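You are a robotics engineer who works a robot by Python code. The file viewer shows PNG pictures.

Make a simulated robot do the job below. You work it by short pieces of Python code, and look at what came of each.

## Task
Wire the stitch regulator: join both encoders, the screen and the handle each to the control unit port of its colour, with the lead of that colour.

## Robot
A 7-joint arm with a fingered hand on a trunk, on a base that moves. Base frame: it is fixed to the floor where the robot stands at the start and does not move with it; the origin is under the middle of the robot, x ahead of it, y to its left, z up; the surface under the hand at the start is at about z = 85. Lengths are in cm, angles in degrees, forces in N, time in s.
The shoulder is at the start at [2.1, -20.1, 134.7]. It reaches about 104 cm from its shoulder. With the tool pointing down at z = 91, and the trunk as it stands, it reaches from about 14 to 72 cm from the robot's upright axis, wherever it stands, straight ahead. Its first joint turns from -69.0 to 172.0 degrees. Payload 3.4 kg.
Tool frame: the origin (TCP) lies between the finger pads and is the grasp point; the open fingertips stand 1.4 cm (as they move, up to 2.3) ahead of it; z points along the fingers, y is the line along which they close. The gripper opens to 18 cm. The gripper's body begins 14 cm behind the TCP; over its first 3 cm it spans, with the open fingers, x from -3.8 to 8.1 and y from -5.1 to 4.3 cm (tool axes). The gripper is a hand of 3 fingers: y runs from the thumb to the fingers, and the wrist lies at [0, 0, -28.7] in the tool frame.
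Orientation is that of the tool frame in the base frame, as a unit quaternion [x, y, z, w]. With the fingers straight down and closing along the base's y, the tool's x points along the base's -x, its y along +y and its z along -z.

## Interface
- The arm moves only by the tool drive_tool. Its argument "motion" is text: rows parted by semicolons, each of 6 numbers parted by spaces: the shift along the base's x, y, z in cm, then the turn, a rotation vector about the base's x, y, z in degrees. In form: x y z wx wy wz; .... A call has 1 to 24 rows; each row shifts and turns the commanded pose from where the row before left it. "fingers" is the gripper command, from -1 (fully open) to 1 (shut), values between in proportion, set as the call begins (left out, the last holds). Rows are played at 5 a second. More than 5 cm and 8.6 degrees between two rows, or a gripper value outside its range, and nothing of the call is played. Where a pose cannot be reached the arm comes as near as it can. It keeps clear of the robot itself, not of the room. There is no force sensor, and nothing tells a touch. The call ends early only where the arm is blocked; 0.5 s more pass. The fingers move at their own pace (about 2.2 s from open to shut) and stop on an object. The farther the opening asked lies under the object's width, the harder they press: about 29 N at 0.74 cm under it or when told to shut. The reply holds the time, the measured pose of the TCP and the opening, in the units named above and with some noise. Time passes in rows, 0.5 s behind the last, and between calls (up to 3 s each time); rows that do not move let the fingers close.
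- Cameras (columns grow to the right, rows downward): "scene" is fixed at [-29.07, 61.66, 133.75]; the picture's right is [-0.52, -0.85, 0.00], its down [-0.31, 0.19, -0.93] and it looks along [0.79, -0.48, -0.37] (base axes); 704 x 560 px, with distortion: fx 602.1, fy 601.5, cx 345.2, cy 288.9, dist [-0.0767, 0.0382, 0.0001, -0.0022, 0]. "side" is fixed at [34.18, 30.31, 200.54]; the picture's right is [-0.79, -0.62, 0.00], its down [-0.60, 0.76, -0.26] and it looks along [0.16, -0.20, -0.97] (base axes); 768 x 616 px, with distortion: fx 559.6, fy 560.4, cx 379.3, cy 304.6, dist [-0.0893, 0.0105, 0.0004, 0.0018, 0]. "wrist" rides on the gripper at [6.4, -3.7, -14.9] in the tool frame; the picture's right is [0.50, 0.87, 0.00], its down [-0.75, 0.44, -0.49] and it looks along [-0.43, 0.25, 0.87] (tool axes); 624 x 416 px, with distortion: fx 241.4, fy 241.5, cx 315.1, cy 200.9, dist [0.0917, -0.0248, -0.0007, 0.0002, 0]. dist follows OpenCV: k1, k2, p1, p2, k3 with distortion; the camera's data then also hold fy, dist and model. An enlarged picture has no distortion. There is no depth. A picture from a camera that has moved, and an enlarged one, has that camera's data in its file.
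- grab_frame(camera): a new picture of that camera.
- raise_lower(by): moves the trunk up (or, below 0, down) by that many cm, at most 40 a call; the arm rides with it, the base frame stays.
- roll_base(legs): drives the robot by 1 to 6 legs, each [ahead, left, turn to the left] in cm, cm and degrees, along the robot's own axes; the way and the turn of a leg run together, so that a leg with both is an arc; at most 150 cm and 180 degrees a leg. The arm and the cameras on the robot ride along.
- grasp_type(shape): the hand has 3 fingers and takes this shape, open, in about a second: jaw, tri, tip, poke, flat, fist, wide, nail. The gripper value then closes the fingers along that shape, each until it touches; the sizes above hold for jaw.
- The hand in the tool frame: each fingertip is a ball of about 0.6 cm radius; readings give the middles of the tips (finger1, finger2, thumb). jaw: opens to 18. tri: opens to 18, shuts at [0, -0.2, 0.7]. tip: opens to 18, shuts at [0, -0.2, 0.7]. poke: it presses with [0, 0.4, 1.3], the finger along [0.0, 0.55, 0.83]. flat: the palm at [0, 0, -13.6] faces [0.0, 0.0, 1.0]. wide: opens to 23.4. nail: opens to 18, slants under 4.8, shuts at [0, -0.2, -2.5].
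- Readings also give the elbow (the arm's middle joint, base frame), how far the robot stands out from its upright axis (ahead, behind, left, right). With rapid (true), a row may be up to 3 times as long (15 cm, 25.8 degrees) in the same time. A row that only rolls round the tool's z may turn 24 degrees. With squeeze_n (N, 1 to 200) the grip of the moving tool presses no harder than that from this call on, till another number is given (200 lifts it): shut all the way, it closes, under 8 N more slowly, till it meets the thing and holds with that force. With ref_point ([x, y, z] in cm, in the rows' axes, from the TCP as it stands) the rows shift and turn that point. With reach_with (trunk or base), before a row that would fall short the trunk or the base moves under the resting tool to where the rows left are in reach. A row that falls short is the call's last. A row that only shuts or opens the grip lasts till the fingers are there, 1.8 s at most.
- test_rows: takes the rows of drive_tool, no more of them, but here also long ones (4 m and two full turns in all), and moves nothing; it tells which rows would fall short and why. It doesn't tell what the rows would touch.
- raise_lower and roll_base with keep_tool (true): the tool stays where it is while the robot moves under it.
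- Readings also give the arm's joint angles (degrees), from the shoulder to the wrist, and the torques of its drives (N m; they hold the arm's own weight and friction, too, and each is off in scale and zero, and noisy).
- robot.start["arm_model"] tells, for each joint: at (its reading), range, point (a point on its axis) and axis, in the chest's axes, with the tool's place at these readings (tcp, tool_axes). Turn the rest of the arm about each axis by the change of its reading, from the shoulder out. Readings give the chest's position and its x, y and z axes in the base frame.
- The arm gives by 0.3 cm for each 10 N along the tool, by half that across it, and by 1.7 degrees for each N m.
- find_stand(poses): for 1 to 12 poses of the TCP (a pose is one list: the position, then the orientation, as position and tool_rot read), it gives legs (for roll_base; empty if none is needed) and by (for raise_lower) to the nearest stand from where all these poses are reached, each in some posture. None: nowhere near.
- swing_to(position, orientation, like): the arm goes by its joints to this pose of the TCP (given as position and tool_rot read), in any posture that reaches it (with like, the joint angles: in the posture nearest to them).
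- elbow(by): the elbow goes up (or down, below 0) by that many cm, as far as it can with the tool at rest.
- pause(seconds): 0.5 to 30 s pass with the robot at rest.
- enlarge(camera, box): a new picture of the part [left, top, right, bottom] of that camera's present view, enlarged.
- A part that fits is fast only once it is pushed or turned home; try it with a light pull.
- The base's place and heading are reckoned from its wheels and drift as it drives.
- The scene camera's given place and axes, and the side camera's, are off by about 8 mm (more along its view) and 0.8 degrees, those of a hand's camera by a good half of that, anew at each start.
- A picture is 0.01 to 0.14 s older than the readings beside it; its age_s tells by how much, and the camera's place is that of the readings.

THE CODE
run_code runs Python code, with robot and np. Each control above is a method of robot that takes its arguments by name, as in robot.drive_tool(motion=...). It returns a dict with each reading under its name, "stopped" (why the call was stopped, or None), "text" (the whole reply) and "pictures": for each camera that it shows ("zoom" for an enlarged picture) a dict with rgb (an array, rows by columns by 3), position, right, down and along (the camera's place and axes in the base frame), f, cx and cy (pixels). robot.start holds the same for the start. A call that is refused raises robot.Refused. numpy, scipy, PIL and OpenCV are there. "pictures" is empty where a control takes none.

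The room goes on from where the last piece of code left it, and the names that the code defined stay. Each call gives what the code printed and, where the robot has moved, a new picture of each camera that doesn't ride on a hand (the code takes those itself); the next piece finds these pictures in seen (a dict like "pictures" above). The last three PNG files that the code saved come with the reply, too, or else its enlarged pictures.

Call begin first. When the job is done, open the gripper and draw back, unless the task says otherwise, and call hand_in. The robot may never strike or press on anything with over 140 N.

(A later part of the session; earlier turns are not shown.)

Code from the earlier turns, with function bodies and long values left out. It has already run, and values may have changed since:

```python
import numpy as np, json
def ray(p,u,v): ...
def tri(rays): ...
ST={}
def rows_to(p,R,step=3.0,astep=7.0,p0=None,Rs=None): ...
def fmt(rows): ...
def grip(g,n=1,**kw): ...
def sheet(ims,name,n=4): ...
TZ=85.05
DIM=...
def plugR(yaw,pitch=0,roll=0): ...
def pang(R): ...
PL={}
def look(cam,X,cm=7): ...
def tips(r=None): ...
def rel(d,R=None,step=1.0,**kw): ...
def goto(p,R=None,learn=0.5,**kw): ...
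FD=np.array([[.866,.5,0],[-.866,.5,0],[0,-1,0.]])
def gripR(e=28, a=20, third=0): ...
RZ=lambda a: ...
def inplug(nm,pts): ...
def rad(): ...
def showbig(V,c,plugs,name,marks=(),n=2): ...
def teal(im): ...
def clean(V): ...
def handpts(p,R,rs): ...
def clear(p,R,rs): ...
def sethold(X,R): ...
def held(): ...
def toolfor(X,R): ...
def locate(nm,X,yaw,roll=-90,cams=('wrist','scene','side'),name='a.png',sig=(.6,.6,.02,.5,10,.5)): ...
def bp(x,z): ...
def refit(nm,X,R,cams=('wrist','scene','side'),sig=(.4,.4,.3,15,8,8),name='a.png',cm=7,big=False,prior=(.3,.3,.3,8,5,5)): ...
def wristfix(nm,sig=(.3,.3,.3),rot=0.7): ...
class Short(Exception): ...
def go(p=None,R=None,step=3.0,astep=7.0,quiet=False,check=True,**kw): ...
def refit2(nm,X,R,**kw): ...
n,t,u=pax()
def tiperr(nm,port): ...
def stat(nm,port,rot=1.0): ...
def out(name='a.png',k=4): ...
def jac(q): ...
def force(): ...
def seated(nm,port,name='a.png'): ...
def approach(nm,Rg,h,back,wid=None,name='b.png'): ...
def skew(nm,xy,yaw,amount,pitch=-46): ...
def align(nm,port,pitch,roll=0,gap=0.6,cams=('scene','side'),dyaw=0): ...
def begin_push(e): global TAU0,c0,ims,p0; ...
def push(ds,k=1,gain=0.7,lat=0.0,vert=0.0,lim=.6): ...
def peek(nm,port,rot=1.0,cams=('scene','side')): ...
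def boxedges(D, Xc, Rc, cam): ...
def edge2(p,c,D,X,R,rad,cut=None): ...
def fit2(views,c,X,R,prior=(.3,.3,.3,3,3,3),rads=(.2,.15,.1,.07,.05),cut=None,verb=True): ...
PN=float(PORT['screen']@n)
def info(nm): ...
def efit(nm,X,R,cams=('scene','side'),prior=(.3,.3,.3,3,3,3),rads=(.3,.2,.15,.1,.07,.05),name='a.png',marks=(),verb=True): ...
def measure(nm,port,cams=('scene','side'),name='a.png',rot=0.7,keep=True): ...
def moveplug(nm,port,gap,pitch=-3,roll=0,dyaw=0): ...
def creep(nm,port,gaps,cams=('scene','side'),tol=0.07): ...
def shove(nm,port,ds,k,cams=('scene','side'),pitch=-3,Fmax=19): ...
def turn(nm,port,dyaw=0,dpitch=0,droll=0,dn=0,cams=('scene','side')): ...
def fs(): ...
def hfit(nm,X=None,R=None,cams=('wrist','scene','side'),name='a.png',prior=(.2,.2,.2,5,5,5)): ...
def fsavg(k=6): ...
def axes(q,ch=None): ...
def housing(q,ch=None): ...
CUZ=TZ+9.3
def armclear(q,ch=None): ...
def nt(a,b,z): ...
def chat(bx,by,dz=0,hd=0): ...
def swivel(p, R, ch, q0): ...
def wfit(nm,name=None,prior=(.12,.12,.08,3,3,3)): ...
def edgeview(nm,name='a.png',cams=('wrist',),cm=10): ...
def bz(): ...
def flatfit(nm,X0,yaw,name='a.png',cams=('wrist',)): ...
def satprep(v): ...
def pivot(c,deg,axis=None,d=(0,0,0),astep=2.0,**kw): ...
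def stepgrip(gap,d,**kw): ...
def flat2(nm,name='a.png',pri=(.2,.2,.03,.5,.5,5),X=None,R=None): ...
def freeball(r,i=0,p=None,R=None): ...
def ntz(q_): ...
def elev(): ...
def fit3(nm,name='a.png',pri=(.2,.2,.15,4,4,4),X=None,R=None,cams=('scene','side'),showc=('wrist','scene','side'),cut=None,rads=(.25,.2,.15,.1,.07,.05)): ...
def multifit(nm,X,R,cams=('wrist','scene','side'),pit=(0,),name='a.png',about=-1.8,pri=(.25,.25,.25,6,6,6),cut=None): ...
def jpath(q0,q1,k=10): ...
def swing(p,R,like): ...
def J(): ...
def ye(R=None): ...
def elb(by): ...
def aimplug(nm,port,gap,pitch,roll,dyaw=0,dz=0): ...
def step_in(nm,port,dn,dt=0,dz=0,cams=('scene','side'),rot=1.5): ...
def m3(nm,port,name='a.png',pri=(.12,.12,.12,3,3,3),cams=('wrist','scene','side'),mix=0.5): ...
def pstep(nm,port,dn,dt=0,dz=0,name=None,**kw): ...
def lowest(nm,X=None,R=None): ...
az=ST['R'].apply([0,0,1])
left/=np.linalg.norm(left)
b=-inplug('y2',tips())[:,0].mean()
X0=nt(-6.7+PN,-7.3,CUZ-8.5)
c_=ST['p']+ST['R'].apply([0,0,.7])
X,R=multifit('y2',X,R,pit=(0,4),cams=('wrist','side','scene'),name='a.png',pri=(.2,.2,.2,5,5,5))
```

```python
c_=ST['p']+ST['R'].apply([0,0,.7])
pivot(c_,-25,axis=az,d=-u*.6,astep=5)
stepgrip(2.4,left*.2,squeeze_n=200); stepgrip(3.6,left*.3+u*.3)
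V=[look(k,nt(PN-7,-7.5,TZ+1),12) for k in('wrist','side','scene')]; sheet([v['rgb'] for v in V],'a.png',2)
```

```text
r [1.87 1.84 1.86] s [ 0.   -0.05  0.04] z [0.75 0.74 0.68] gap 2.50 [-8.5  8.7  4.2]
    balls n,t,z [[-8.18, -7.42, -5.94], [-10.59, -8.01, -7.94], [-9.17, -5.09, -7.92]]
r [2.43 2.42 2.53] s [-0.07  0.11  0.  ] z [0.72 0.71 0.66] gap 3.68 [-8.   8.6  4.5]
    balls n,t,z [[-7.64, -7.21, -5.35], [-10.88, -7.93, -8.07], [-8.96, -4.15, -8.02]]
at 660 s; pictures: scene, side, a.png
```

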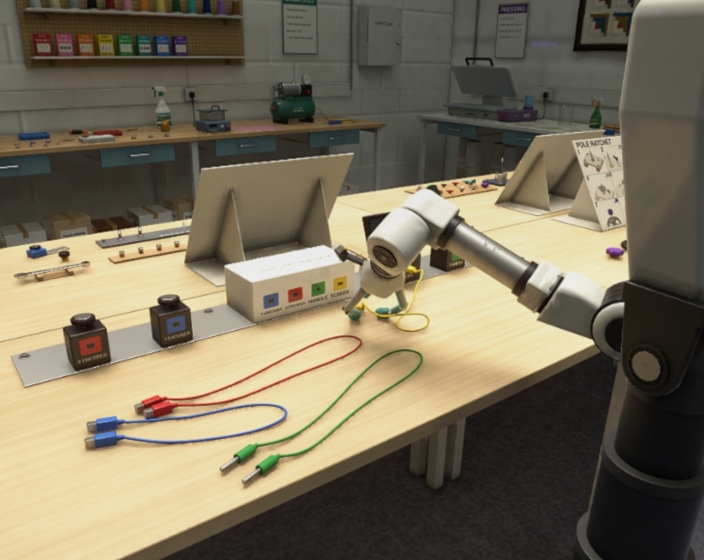

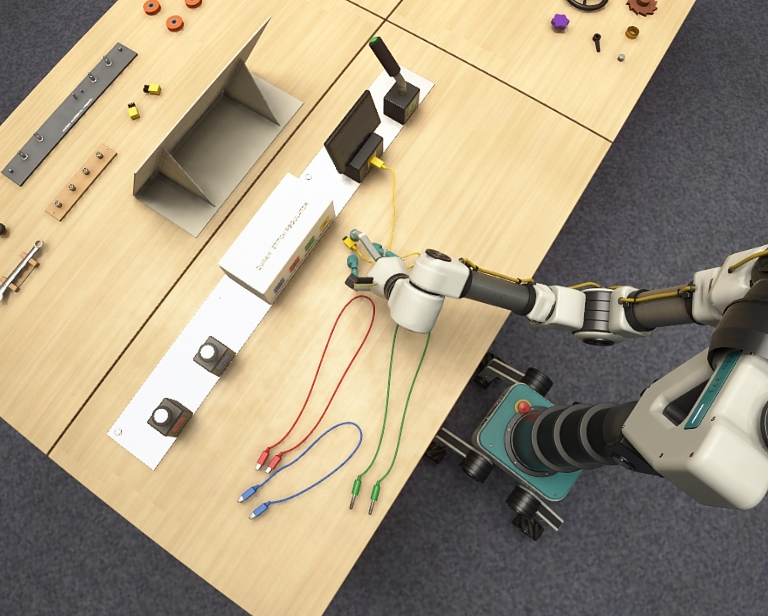

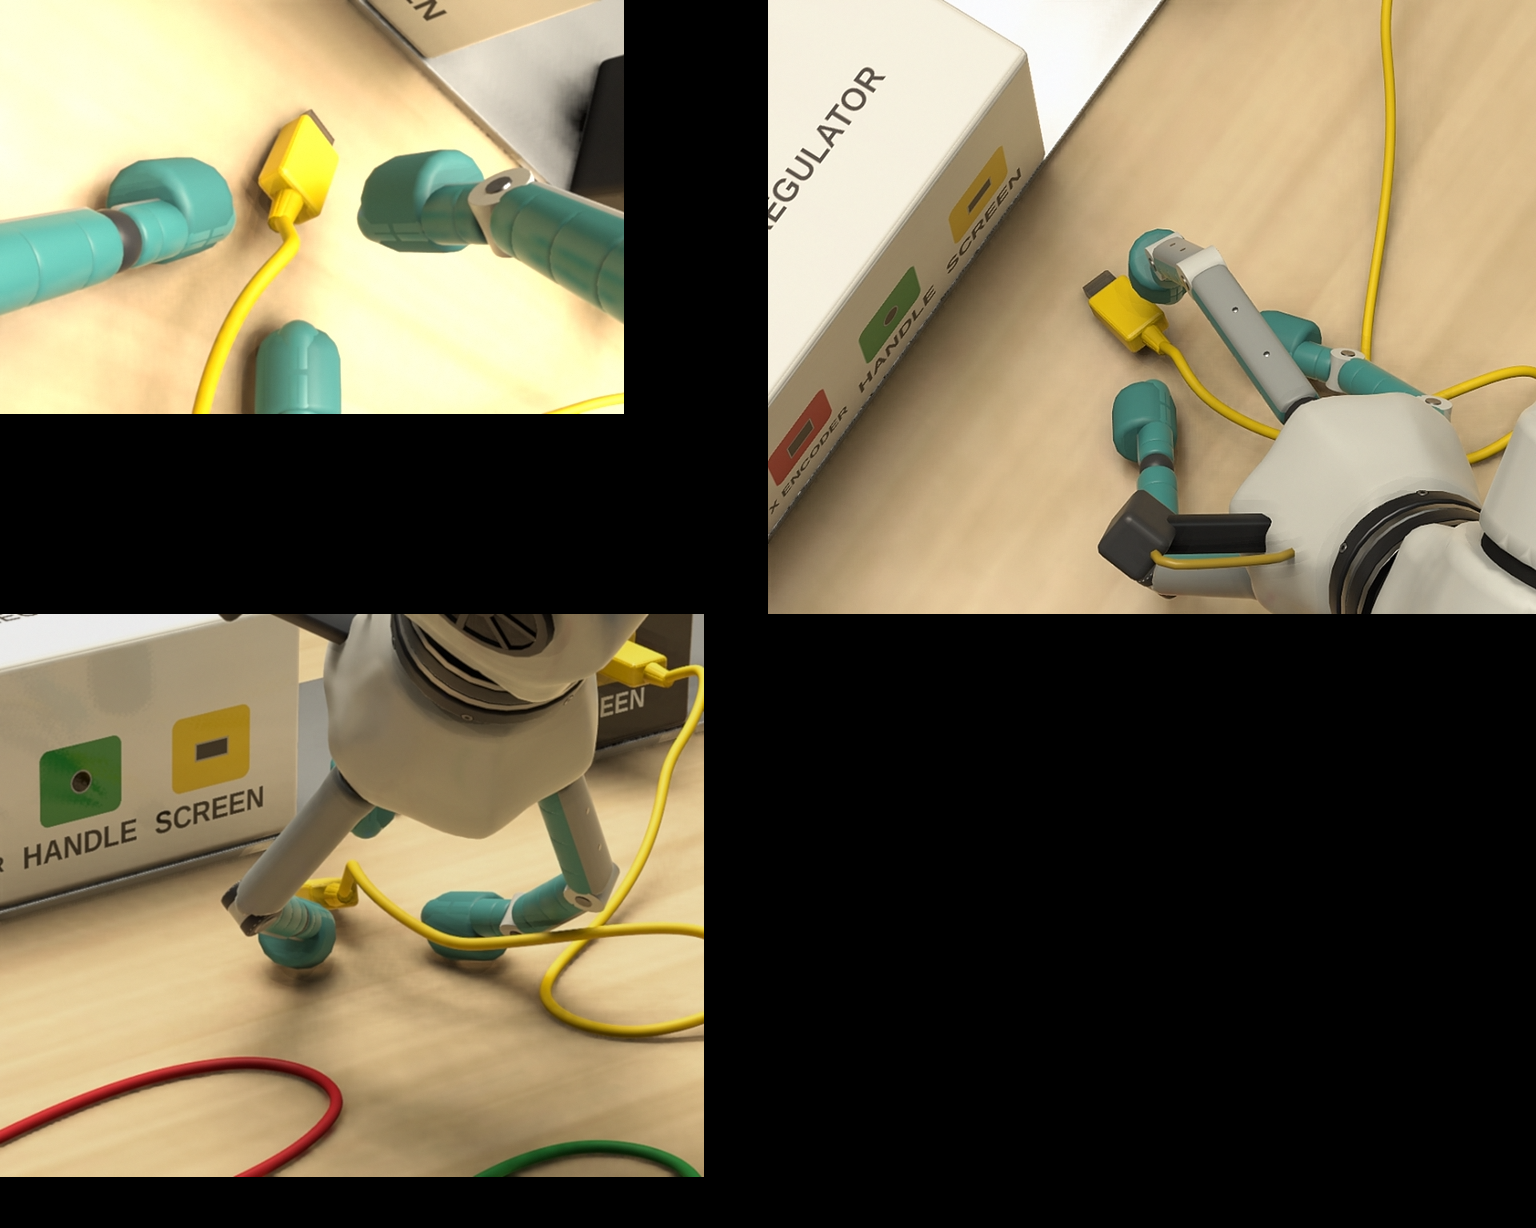

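```python
print(ST['p'],ye(),J().round(),fs())
X0=nt(PN-5.0,-7.3,TZ+.5)
X,R=refit('y2',X0,plugR(-12,-5,0),cams=('wrist','side'),sig=(.5,.5,.15,6,8,8),name=None)
X,R=multifit('y2',X,R,pit=(0,),cams=('wrist','side','scene'),name='a.png',pri=(.2,.2,.2,5,5,5)); print(lowest('y2'))
```

```text
[63.21 -0.77 87.71] [-22.2  43. ] [ 17.  -5. -29.  97. 148.  83. -73.] r [2.43 2.42 2.53] s [-0.07  0.11  0.  ] z [0.72 0.71 0.66] gap 3.68
X [67.976 -1.334 85.369] ypr [-12.531 -19.226   0.227] {} n [67, 61] rms 0.021 sd [0.021 0.02  0.036 1.252 0.681 0.521]
0 [-4.99 -7.19 -8.9 ] [-13.5 -21.1  -3.1] 200
tips in plug [[-3.61, -0.98, 2.36], [-5.28, -2.5, -1.28], [-4.72, 1.67, -0.79]] tool z in plug [ 0.92  -0.09  -0.381]
-0.11464890871255307
at 660 s; pictures: a.png
```

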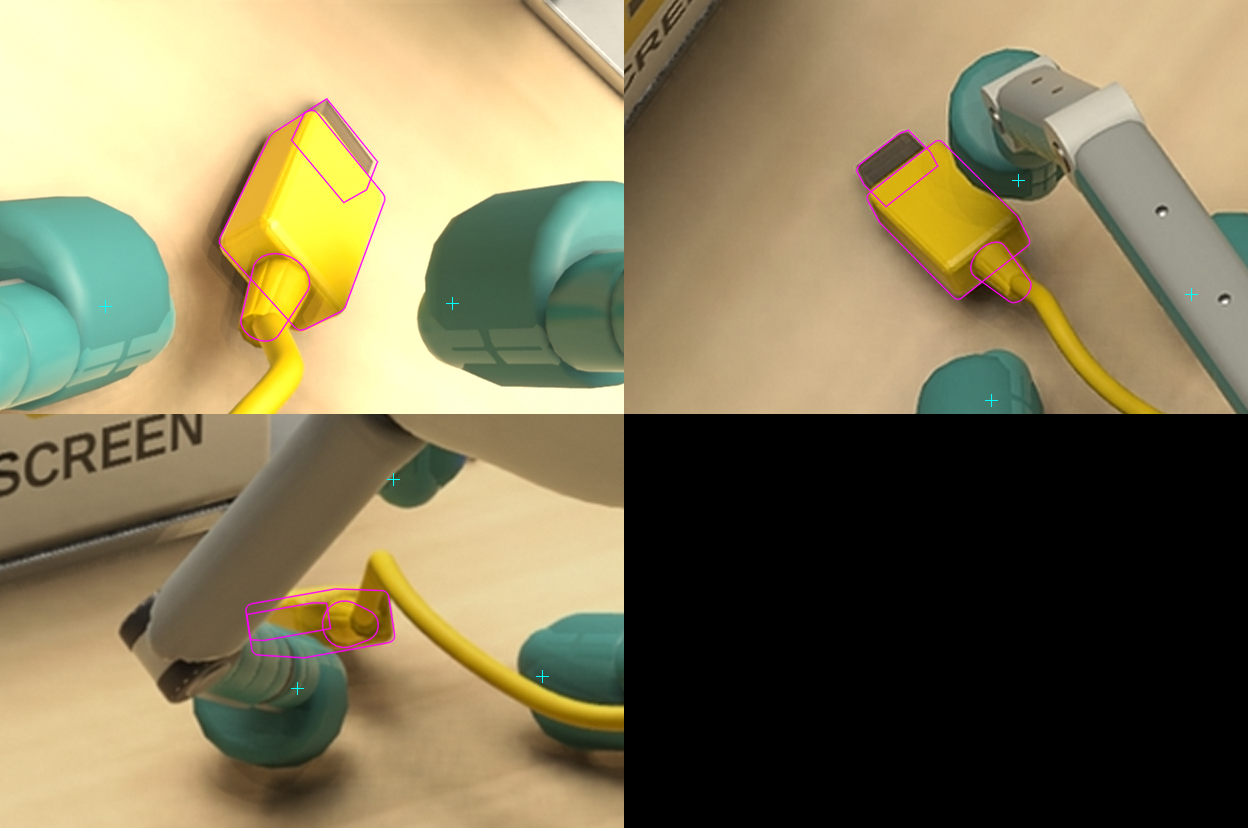

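```python
X,R=multifit('y2',X,R,pit=(0,),cams=('side','scene'),name=None,pri=(.1,.1,.1,2,2,2)); Xf,Rf=X.copy(),R
dFK=np.array([.12,-.27,.12])
def chuckpose(X,R,Rt,back): return X+R.apply([-back,0,0])-Rt.apply([0,0,.7])
Rt=RZ(pang(R)[0])*gripR(31,0,0); P=chuckpose(X-dFK,R,Rt,3.75); print(clear(P,Rt,1.6))
stepgrip(2.0,np.zeros(3))
goto(P,Rt,step=.4,astep=3,learn=0); print(J().round(),ST['p']-P)
X,R=multifit('y2',Xf,Rf,pit=(0,),cams=('side','scene'),name=None,pri=(.2,.2,.2,4,4,4)); Xf,Rf=X.copy(),R
X,R=multifit('y2',Xf-dFK,Rf,pit=(0,),cams=('wrist',),name=None,pri=(.12,.12,.12,1.5,1.5,1.5)); print('fixed-wrist',Xf-X)
print('relief in tool',ST['R'].inv().apply(X+R.apply([-3.22,0,0])-ST['p']))
showbig(ST['V']+[look(k,X-R.apply([2,0,0]),6) for k in('side','scene')],'y',[(X,R)],'a.png',marks=tips())
```

```text
0 [-4.99 -7.19 -8.83] [-13.6 -20.9  -2.9] 119
tips in plug [[-3.58, -0.98, 2.32], [-5.26, -2.52, -1.32], [-4.71, 1.65, -0.84]] tool z in plug [ 0.919 -0.09  -0.385]
balls [2.45 0.4  0.4 ] knuckles [10.34  2.21  2.21] cam 10.7 wrist 8.8
r [1.67 1.62 1.79] s [ 0.03  0.01 -0.03] z [0.76 0.72 0.76] gap 2.02 [-10.6   7.4   5.2]
    balls n,t,z [[-8.11, -7.05, -5.93], [-10.27, -7.49, -7.72], [-8.97, -4.86, -7.82]]
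[ 13.   1. -34.  99. 144.  69. -69.] [ 0.062 -0.329 -0.182]
0 [-5.02 -7.41 -8.79] [-18.9 -10.6  -1.5] 87
tips in plug [[-3.07, -0.18, 1.85], [-3.85, -1.59, -0.49], [-4.11, 1.33, -0.56]] tool z in plug [ 0.934  0.09  -0.347]
0 [-5.02 -7.37 -9.1 ] [-19.7  -8.5   2. ] 61
tips in plug [[-3.04, -0.13, 2.28], [-3.87, -1.7, 0.07], [-4.18, 1.21, -0.18]] tool z in plug [ 0.919  0.079 -0.386]
fixed-wrist [-0.002 -0.044  0.317]
relief in tool [-0.316 -0.442  1.482]
at 663 s; pictures: scene, side, a.png
```

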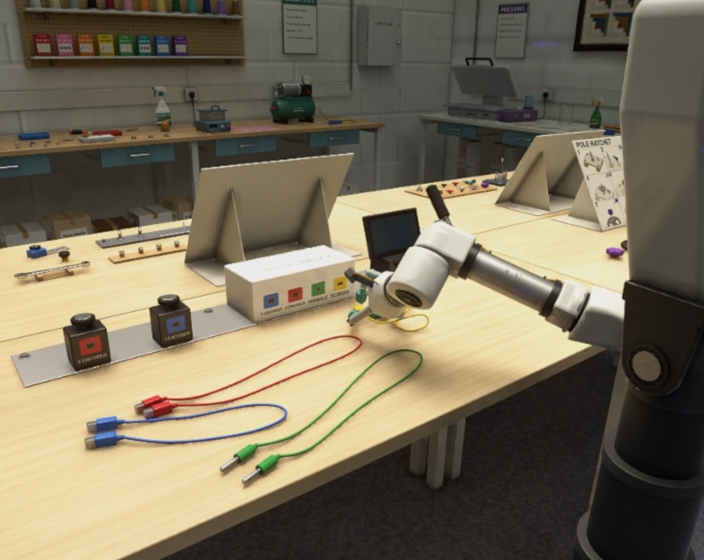

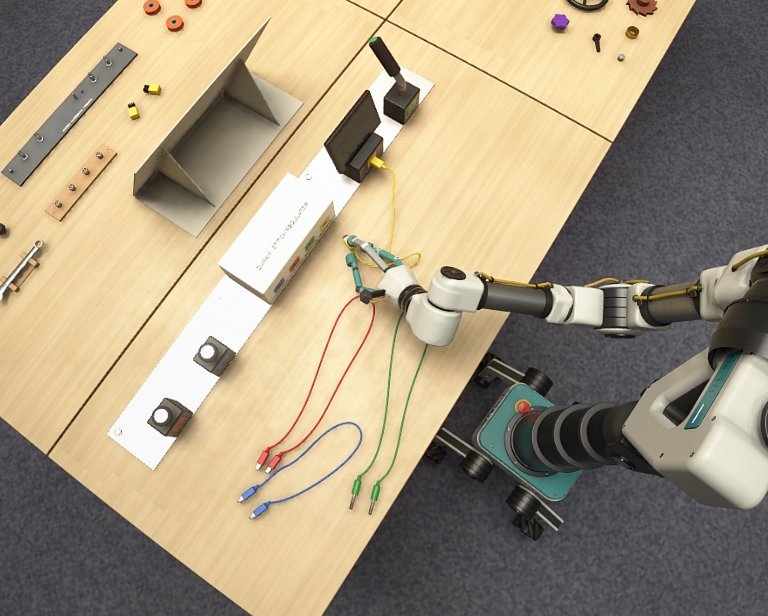

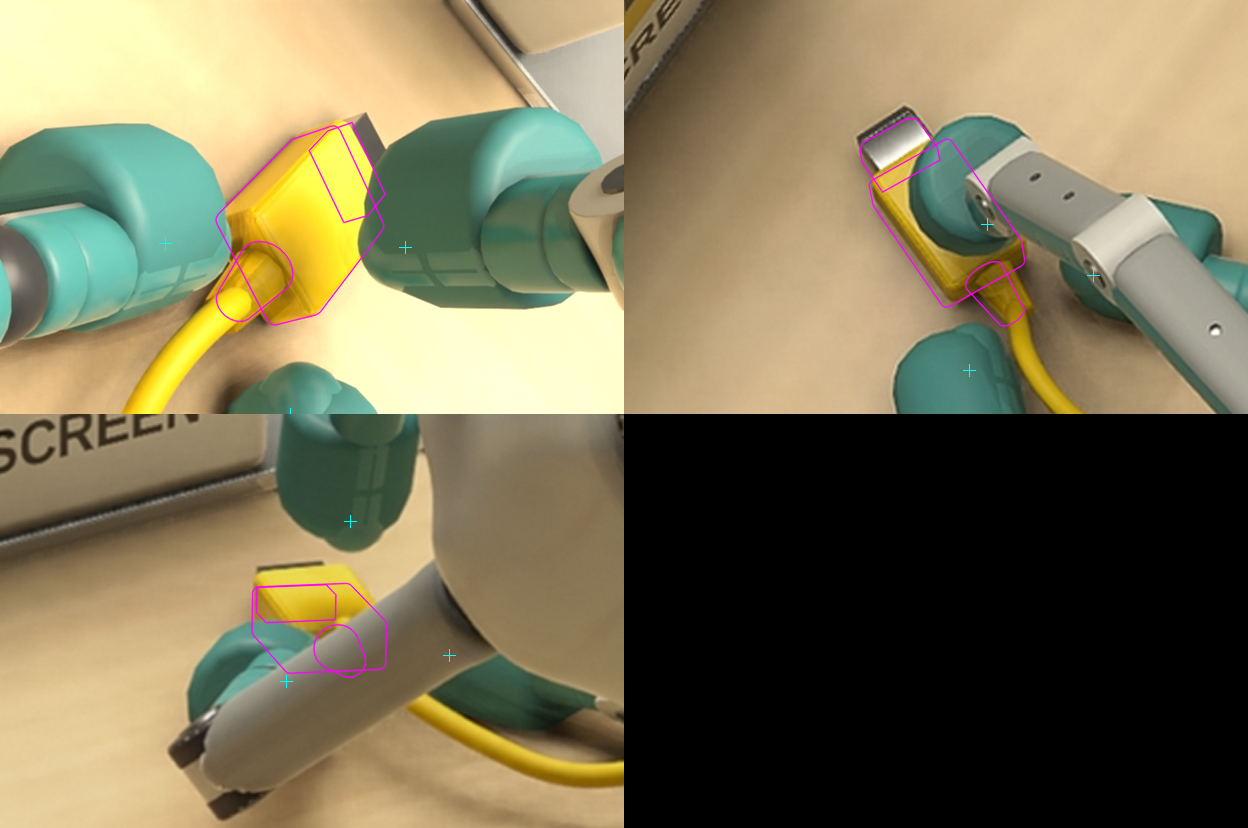

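```python
r=robot.pause(seconds=0.5)
print(r['text'])
```

```text
t: 663.1
position: [63.85, -0.36, 86.88]
tool_rot: [0.862, 0.124, 0.458, 0.182]
finger_gap: 2.05
shape: jaw
fingertips: [[1.43, 0.86, 0.76], [-1.41, 0.8, 0.72], [-0.03, -1.79, 0.76]]
joint angles: [12.6, 1.1, -34.1, 98.9, 143.6, 68.5, -69.1]
joint torques: [15.91, -7.17, 2.47, 9.1, -0.04, -0.08, -0.14]
elbow: [13.07, -19.0, 98.31]
trunk travel left (down, up): [-45.8, 8.5]
robot x, y, heading: [-0.24, -0.01, 0.3]
stands out: [66.2, 25.5, 23.8, 27.5]
chest position: [0.36, -0.3, 135.15]
chest axes: [[1.0, 0.0, -0.0058], [0.0, 1.0, 0.002], [0.0058, -0.002, 1.0]]
at 663 s; pictures: scene, side
```

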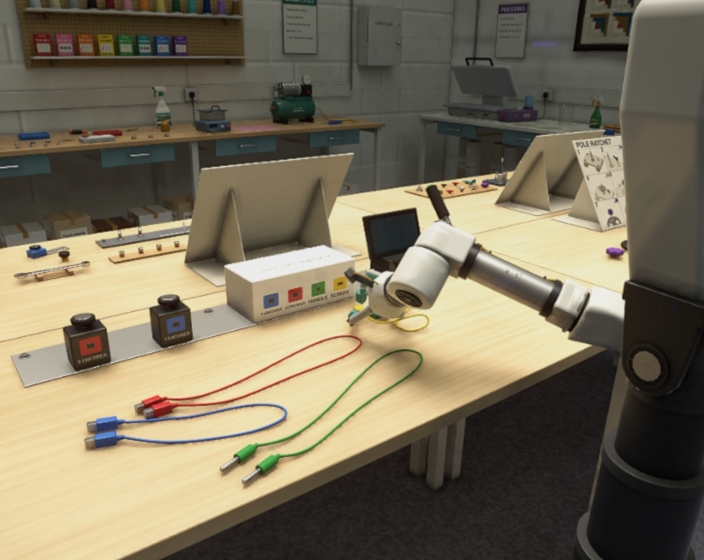

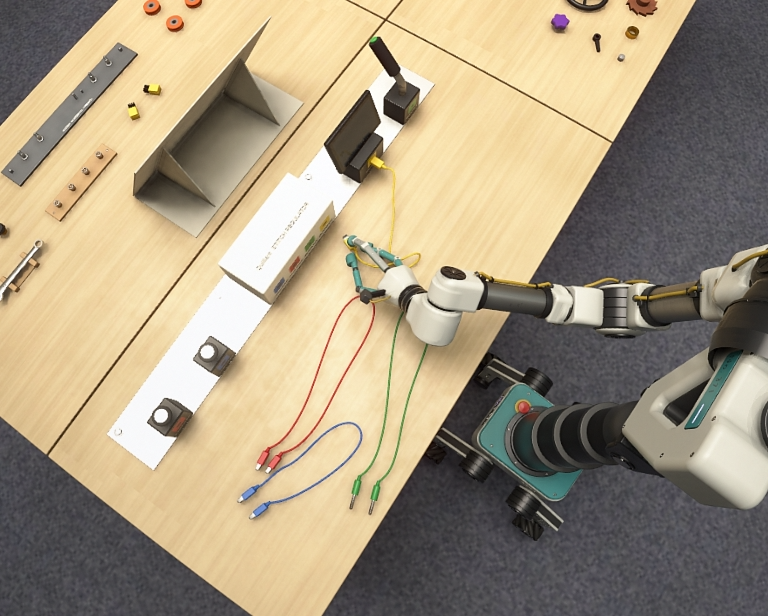

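```python
X,R=PL['y2']
V=[look(k,X-R.apply([1.5,0,0]),7) for k in ('wrist','scene','side')]
sheet([v['rgb'] for v in V],'a.png',3)
print([v['rgb'].shape for v in V])
```

```text
[(414, 624, 3), (563, 704, 3), (614, 768, 3)]
at 663 s; pictures: none, as the robot has not moved
```

```python
sheet([v['rgb'] for v in V],'a.png',2)
```

```text
at 663 s; pictures: a.png
```

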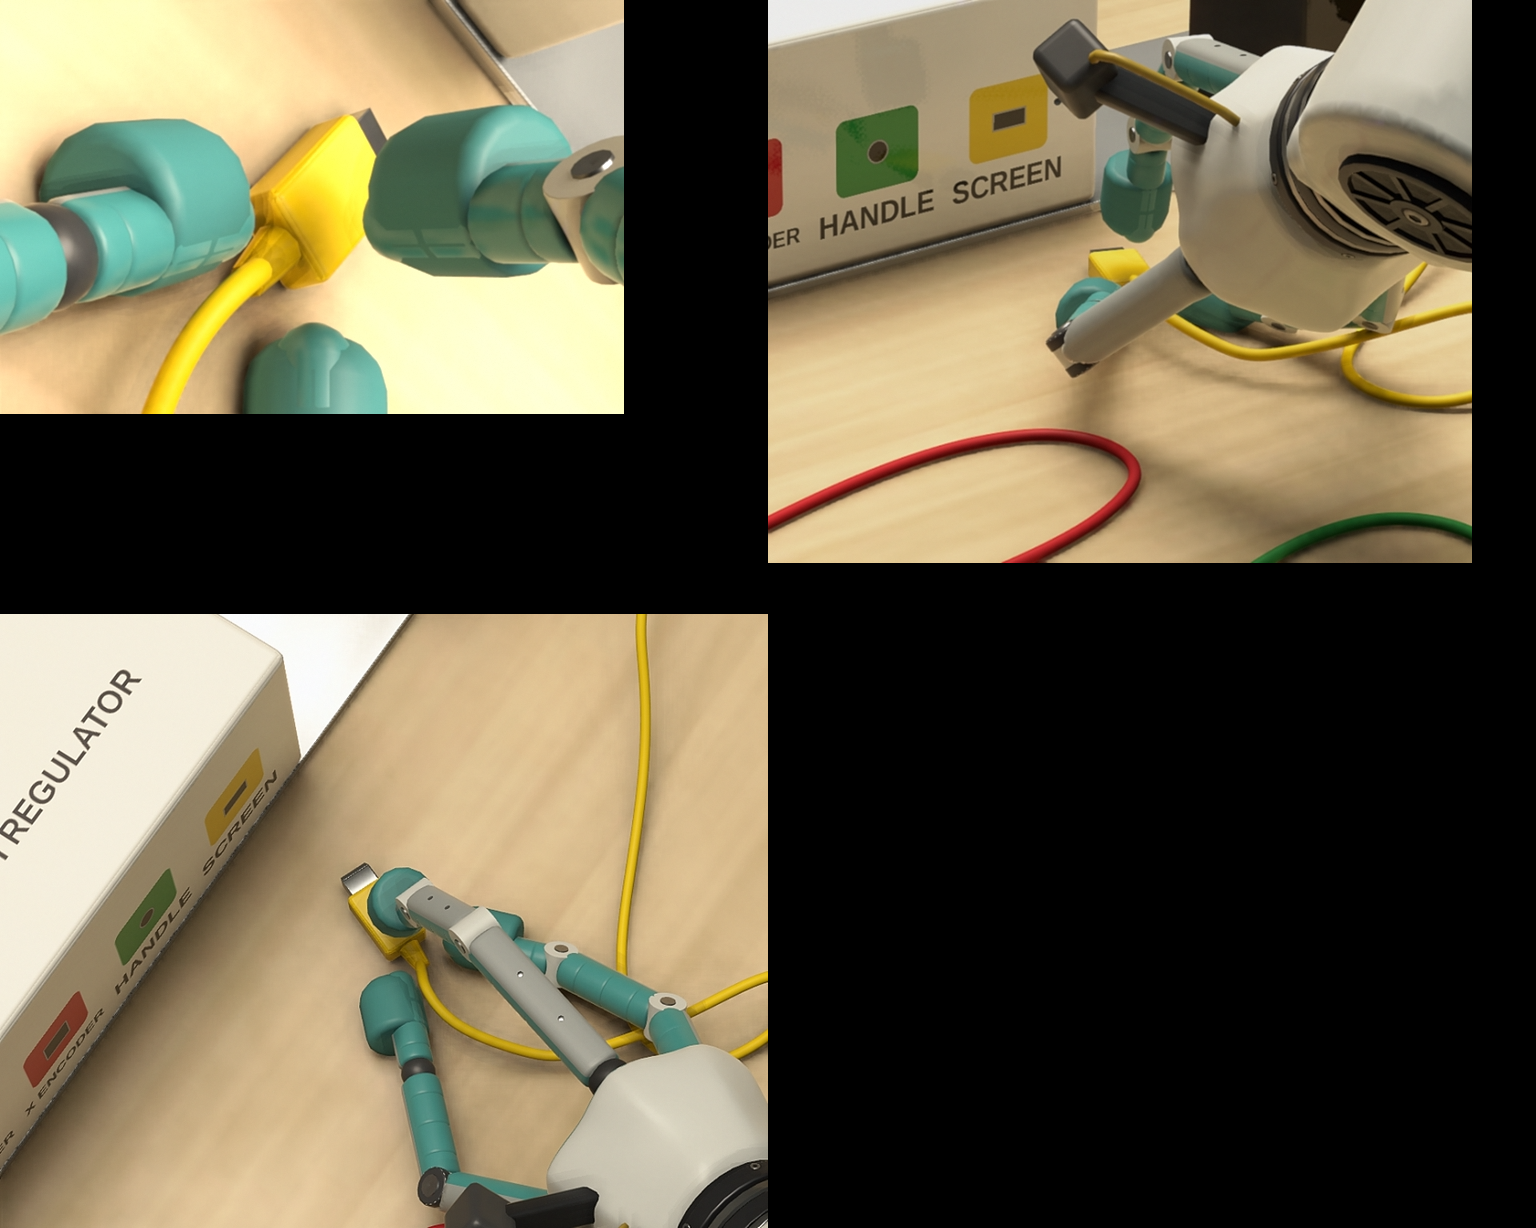

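```python
print(PL['y2'][0],pang(PL['y2'][1]),Xf,pang(Rf))
X0=nt(PN-5.0,-7.4,TZ+0.45)
X,R=multifit('y2',X0,plugR(-19,0,0),pit=(0,-5,-10,-15),about=0.3,pri=(.4,.4,.25,5,5,5))
print('lowest',lowest('y2'),'relief z',(X+R.apply([-3.2,0,0]))[2]-TZ, tips()[:,2]-TZ)
```

```text
[67.89  -1.46  85.247] [-19.672  -8.506   1.977] [67.887 -1.504 85.564] [-18.909 -10.605  -1.534]
0 [-4.95 -7.44 -8.86] [-18.   -0.4  -5.1] 163
-5 [-4.96 -7.43 -8.85] [-18.1  -1.4  -5. ] 157
-10 [-4.96 -7.43 -8.84] [-18.3  -1.5  -4.9] 161
-15 [-4.99 -7.43 -8.8 ] [-19.5  -5.2  -4.7] 112
tips in plug [[-2.78, -0.3, 2.42], [-3.97, -1.57, 0.18], [-4.21, 1.35, 0.33]] tool z in plug [ 0.858  0.112 -0.501]
lowest -0.08280754780072641 relief z 0.46192296928397525 [2.899 0.782 0.682]
at 663 s; pictures: a.png
```

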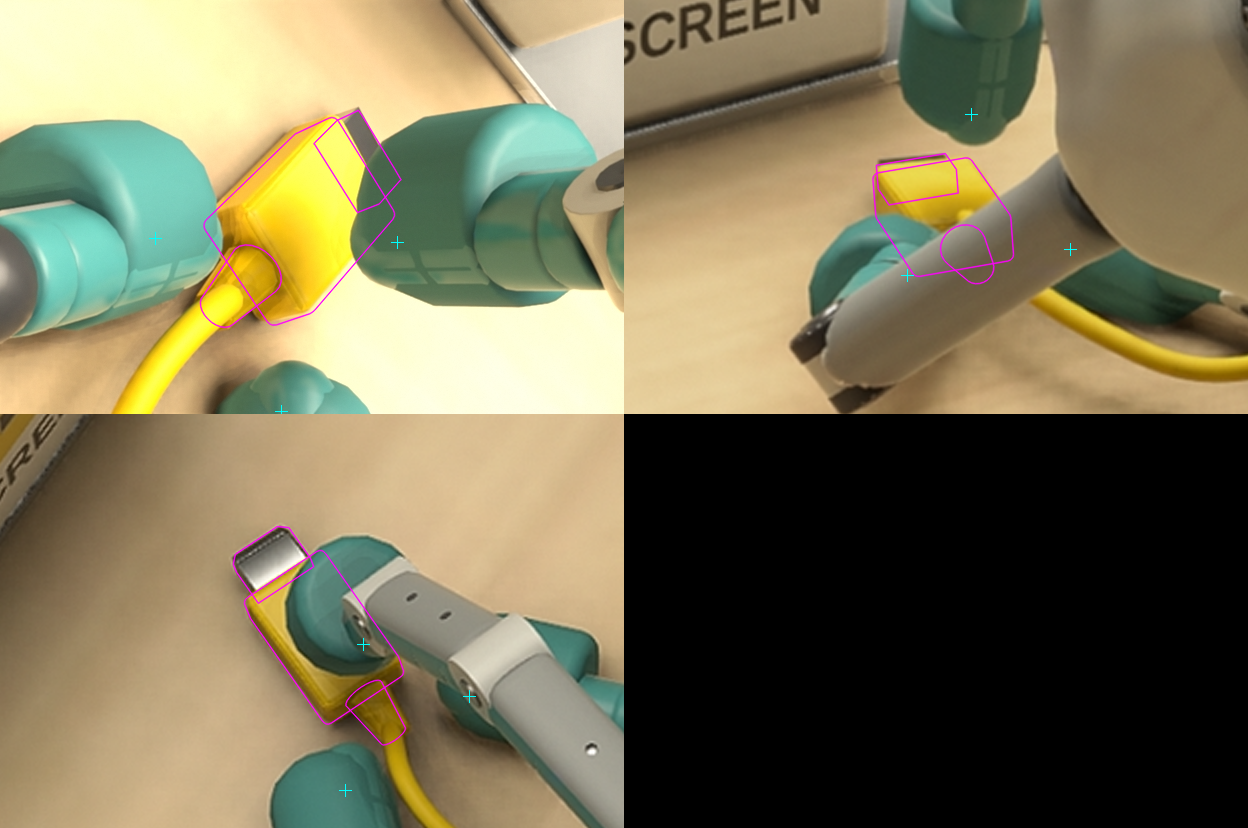

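```python
print(FD, DIM['y'])
X,R=PL['y2']; C=X+R.apply([-5.0,0,0.3])
V=[look(k,C,7) for k in ('wrist','scene','side')]; ST['V']=V
sheet([v['rgb'] for v in V],'a.png',2)
```

```text
[[ 0.866  0.5    0.   ]
 [-0.866  0.5    0.   ]
 [ 0.    -1.     0.   ]] {'L': 2.72, 'W': 1.8, 'T': 0.91, 'S': 0.95, 'w': 1.25, 't': 0.45, 'rr': 0.12, 'RL': 1.0, 'r1': 0.4, 'r2': 0.27}
at 663 s; pictures: a.png
```

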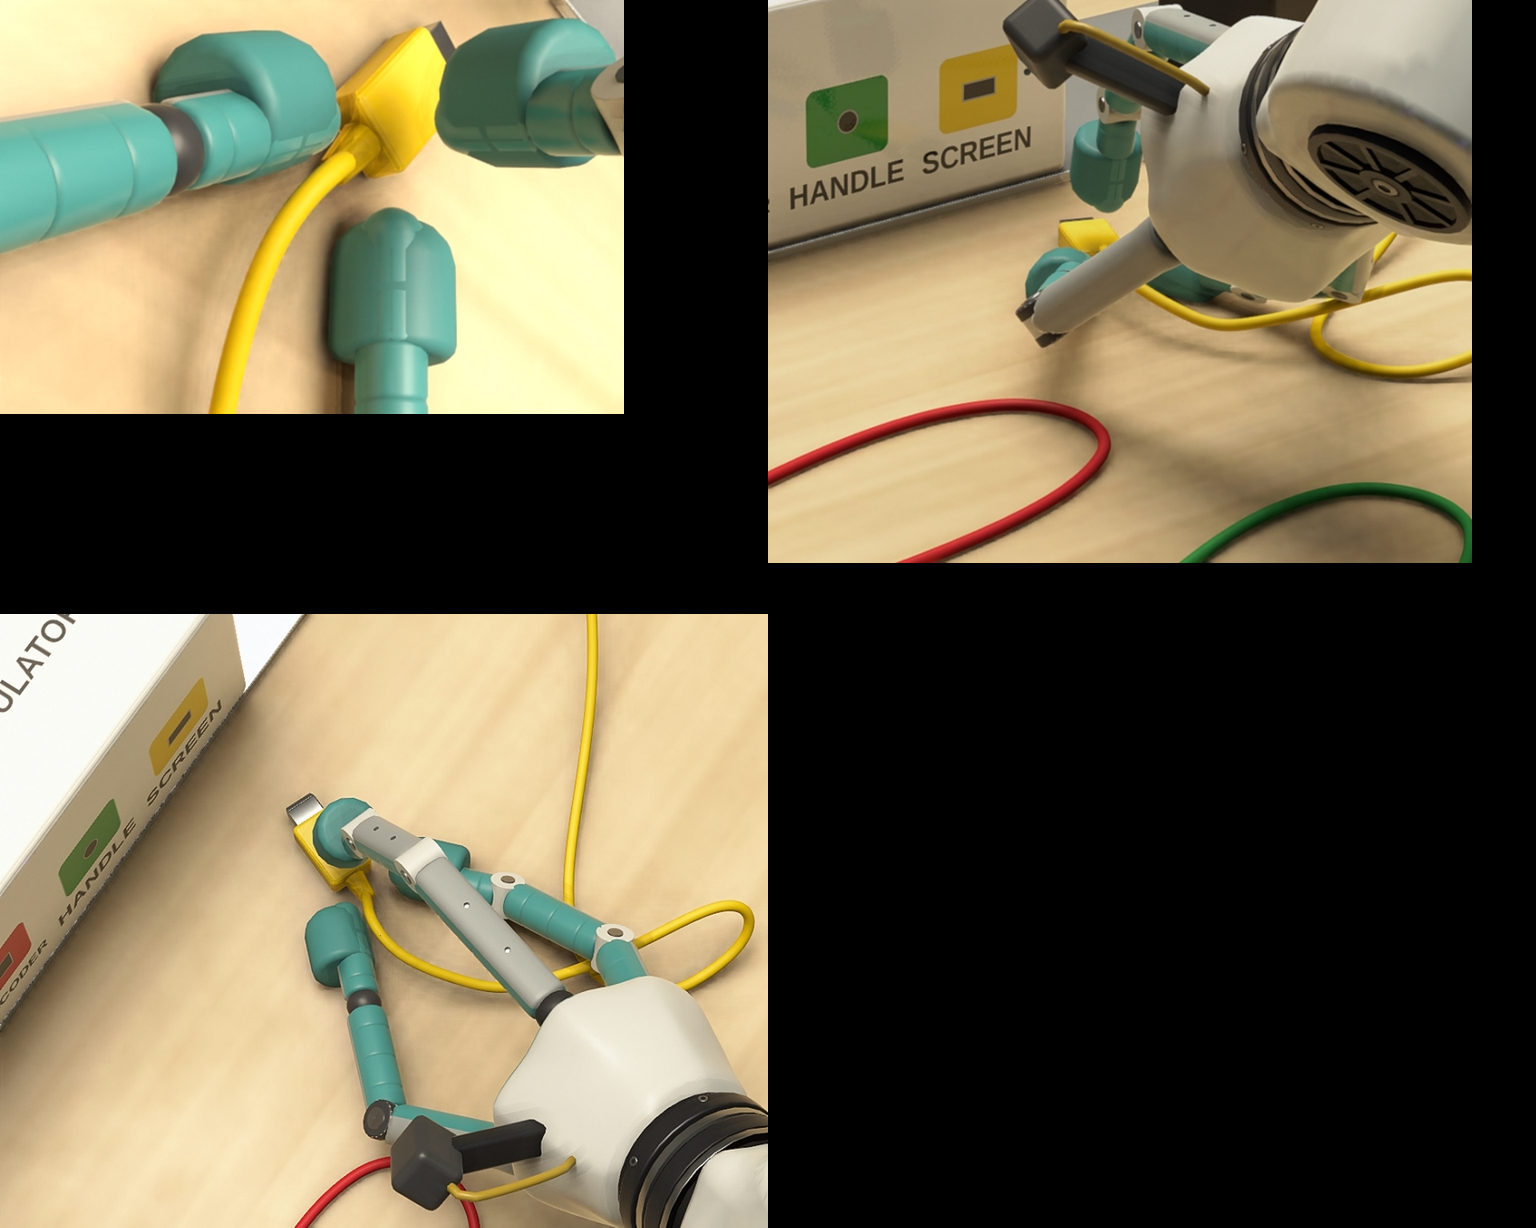

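```python
def curvetri(va,pa,vb,pb):
    pb=np.array(pb,float); s=np.linspace(0,len(pb)-1,200); P=np.c_[np.interp(s,range(len(pb)),pb[:,0]),np.interp(s,range(len(pb)),pb[:,1])]
    res=[]
    for a in pa:
        ra=ray(va,*a); c=[tri([ra,ray(vb,*b)]) for b in P]; i=int(np.argmin([e[0] for _,e in c])); res.append(np.r_[c[i][0],c[i][1][0]])
    return np.array(res)
sidep=[(362,888-614),(367,905-614),(373,925-614),(387,946-614),(412,965-614),(450,980-614),(490,987-614),(570,972-614)]
wr=[(355,152),(338,168),(312,192),(288,222),(262,268),(243,320),(230,370),(223,410)]
sc=[(1140-768,290),(1170-768,307),(1200-768,320),(1235-768,325),(1280-768,318),(1320-768,307),(1380-768,290),(1440-768,277)]
A=curvetri(V[2],sidep,V[0],wr); B=curvetri(V[2],sidep,V[1],sc)
X,R=PL['y2']
print(np.c_[inplug('y2',A[:,:3]),A[:,2]-TZ,A[:,3]].round(2)); print(np.c_[inplug('y2',B[:,:3]),B[:,2]-TZ,B[:,3]].round(2))
print(clear(ST['p'],ST['R'],rad()))
```

```text
[[-3.21 -0.09 -0.27  0.2   0.  ]
 [-4.15  0.19  0.55  1.    0.  ]
 [-5.22  0.51  1.48  1.91  0.  ]
 [-6.21  0.54  1.56  1.99  0.  ]
 [-7.22  0.16  1.19  1.66  0.  ]
 [-8.33 -0.71  0.66  1.22  0.  ]
 [-8.81 -1.57 -0.07  0.57  0.44]
 [-8.02 -3.87 -3.53 -2.67  1.78]]
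[[ -3.07  -0.65  -1.03  -0.51   0.51]
 [ -3.87  -0.43  -0.65  -0.15   0.54]
 [ -4.8   -0.18  -0.21   0.28   0.56]
 [ -5.91  -0.01   0.3    0.78   0.46]
 [ -7.15  -0.02   0.85   1.34   0.15]
 [ -8.35  -0.7    0.74   1.29   0.  ]
 [ -9.3   -1.79   0.35   1.01   0.  ]
 [-10.61  -4.45   0.68   1.58   0.01]]
balls [2.33 0.2  0.14] knuckles [10.2   2.01  2.02] cam 10.5 wrist 8.6
at 663 s; pictures: none, as the robot has not moved
```

```python
Rt=RZ(-20)*gripR(44,0,0)
c=tips().mean(0)+[0,0,0.8]
P=c-Rt.apply([0,0,.7])
print(clear(P,Rt,rad()))
print(robot.test_rows(motion=fmt(rows_to(P,Rt,1,3)))['text'])
rel([0,0,.6]); goto(P,Rt,step=1,astep=3); print(J(),armclear(J()))
X,R=PL['y2']
X,R=multifit('y2',X,plugR(-19,0,0),pit=(0,-10,-20),about=0.3,pri=(.4,.4,.25,5,5,5))
print('lowest',lowest('y2'),'relief z',(X+R.apply([-3.2,0,0]))[2]-TZ, tips()[:,2]-TZ)
```

```text
balls [2.85 1.07 1.01] knuckles [11.47  4.61  4.61] cam 13.7 wrist 14.7
every row is in reach
fingertips at the last pose, as now bent (base frame): [[65.6, -0.7, 88.4], [63.6, -1.5, 86.7], [64.5, 1.2, 86.6]]
[ 18.2  -4.5 -28.4  95.9 151.   81.7 -74.6] 16.79682927252938
0 [-4.95 -7.46 -8.88] [-18.3  -1.2  -3. ] 151
-10 [-4.95 -7.46 -8.88] [-18.3  -1.3  -3. ] 150
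-20 [-5.   -7.42 -8.83] [-19.3  -9.8  -7. ] 101
tips in plug [[-2.48, -0.38, 2.67], [-4.23, -1.6, 0.8], [-4.19, 1.33, 0.86]] tool z in plug [ 0.734  0.018 -0.679]
lowest -0.07126826955268939 relief z 0.4903515910869771 [3.163 1.396 1.303]
at 665 s; pictures: scene, side, a.png
```

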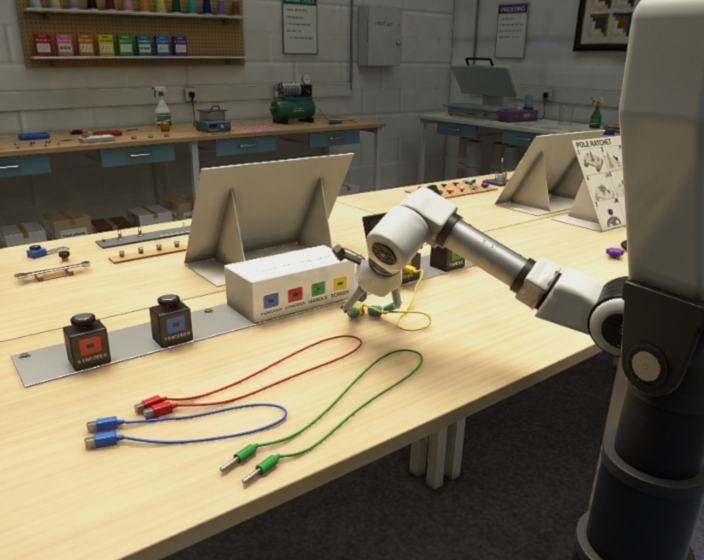

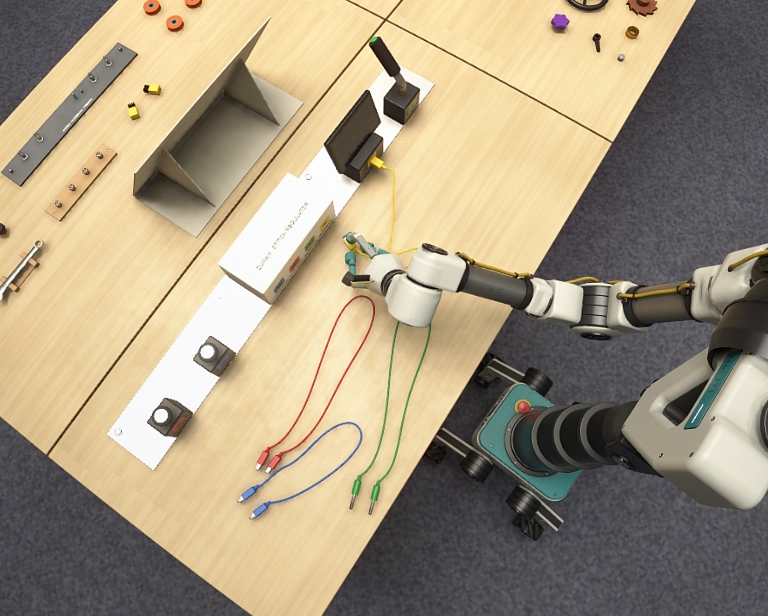

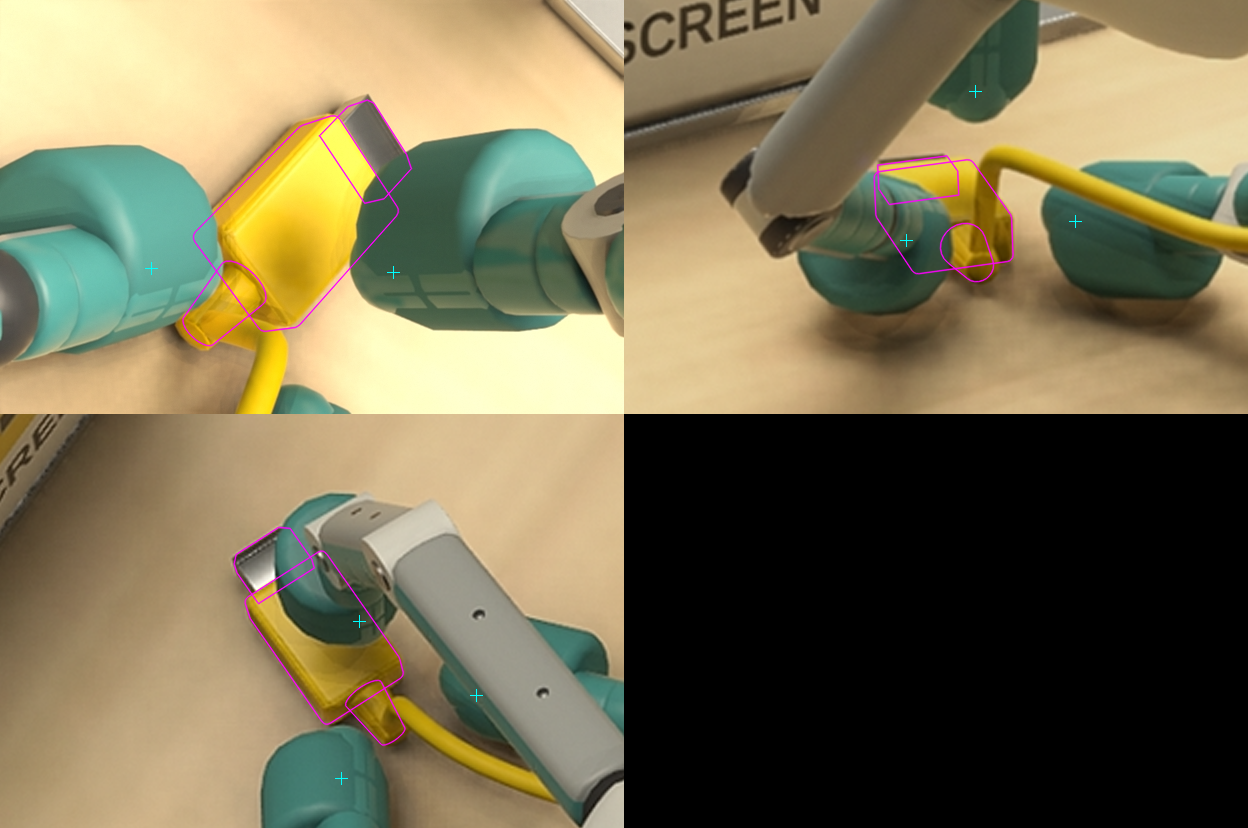

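```python
rel([0,0,1.0]); rel([0,0,4.0],step=2)
c=tips().mean(0)
Rt=RZ(-20)*gripR(44,0,2)
P=c-Rt.apply([0,0,.7])
print(robot.test_rows(motion=fmt(rows_to(P,Rt,1,8)))['text'])
goto(P,Rt,step=1,astep=8); print(J(),armclear(J()))
X,R=PL['y2']; C=X+R.apply([-5.0,-3,0.3])
V=[look(k,C,16) for k in ('wrist','scene','side')]; ST['V']=V
sheet([v['rgb'] for v in V],'a.png',2)
```

```text
every row is in reach
fingertips at the last pose, as now bent (base frame): [[63.9, -1.5, 91.4], [64.8, 1.1, 91.4], [66.0, -0.8, 93.2]]
[ 15.5 -13.8 -19.6 101.3 144.7  82.1  32.6] 22.03438934134506
at 671 s; pictures: scene, side, a.png
```

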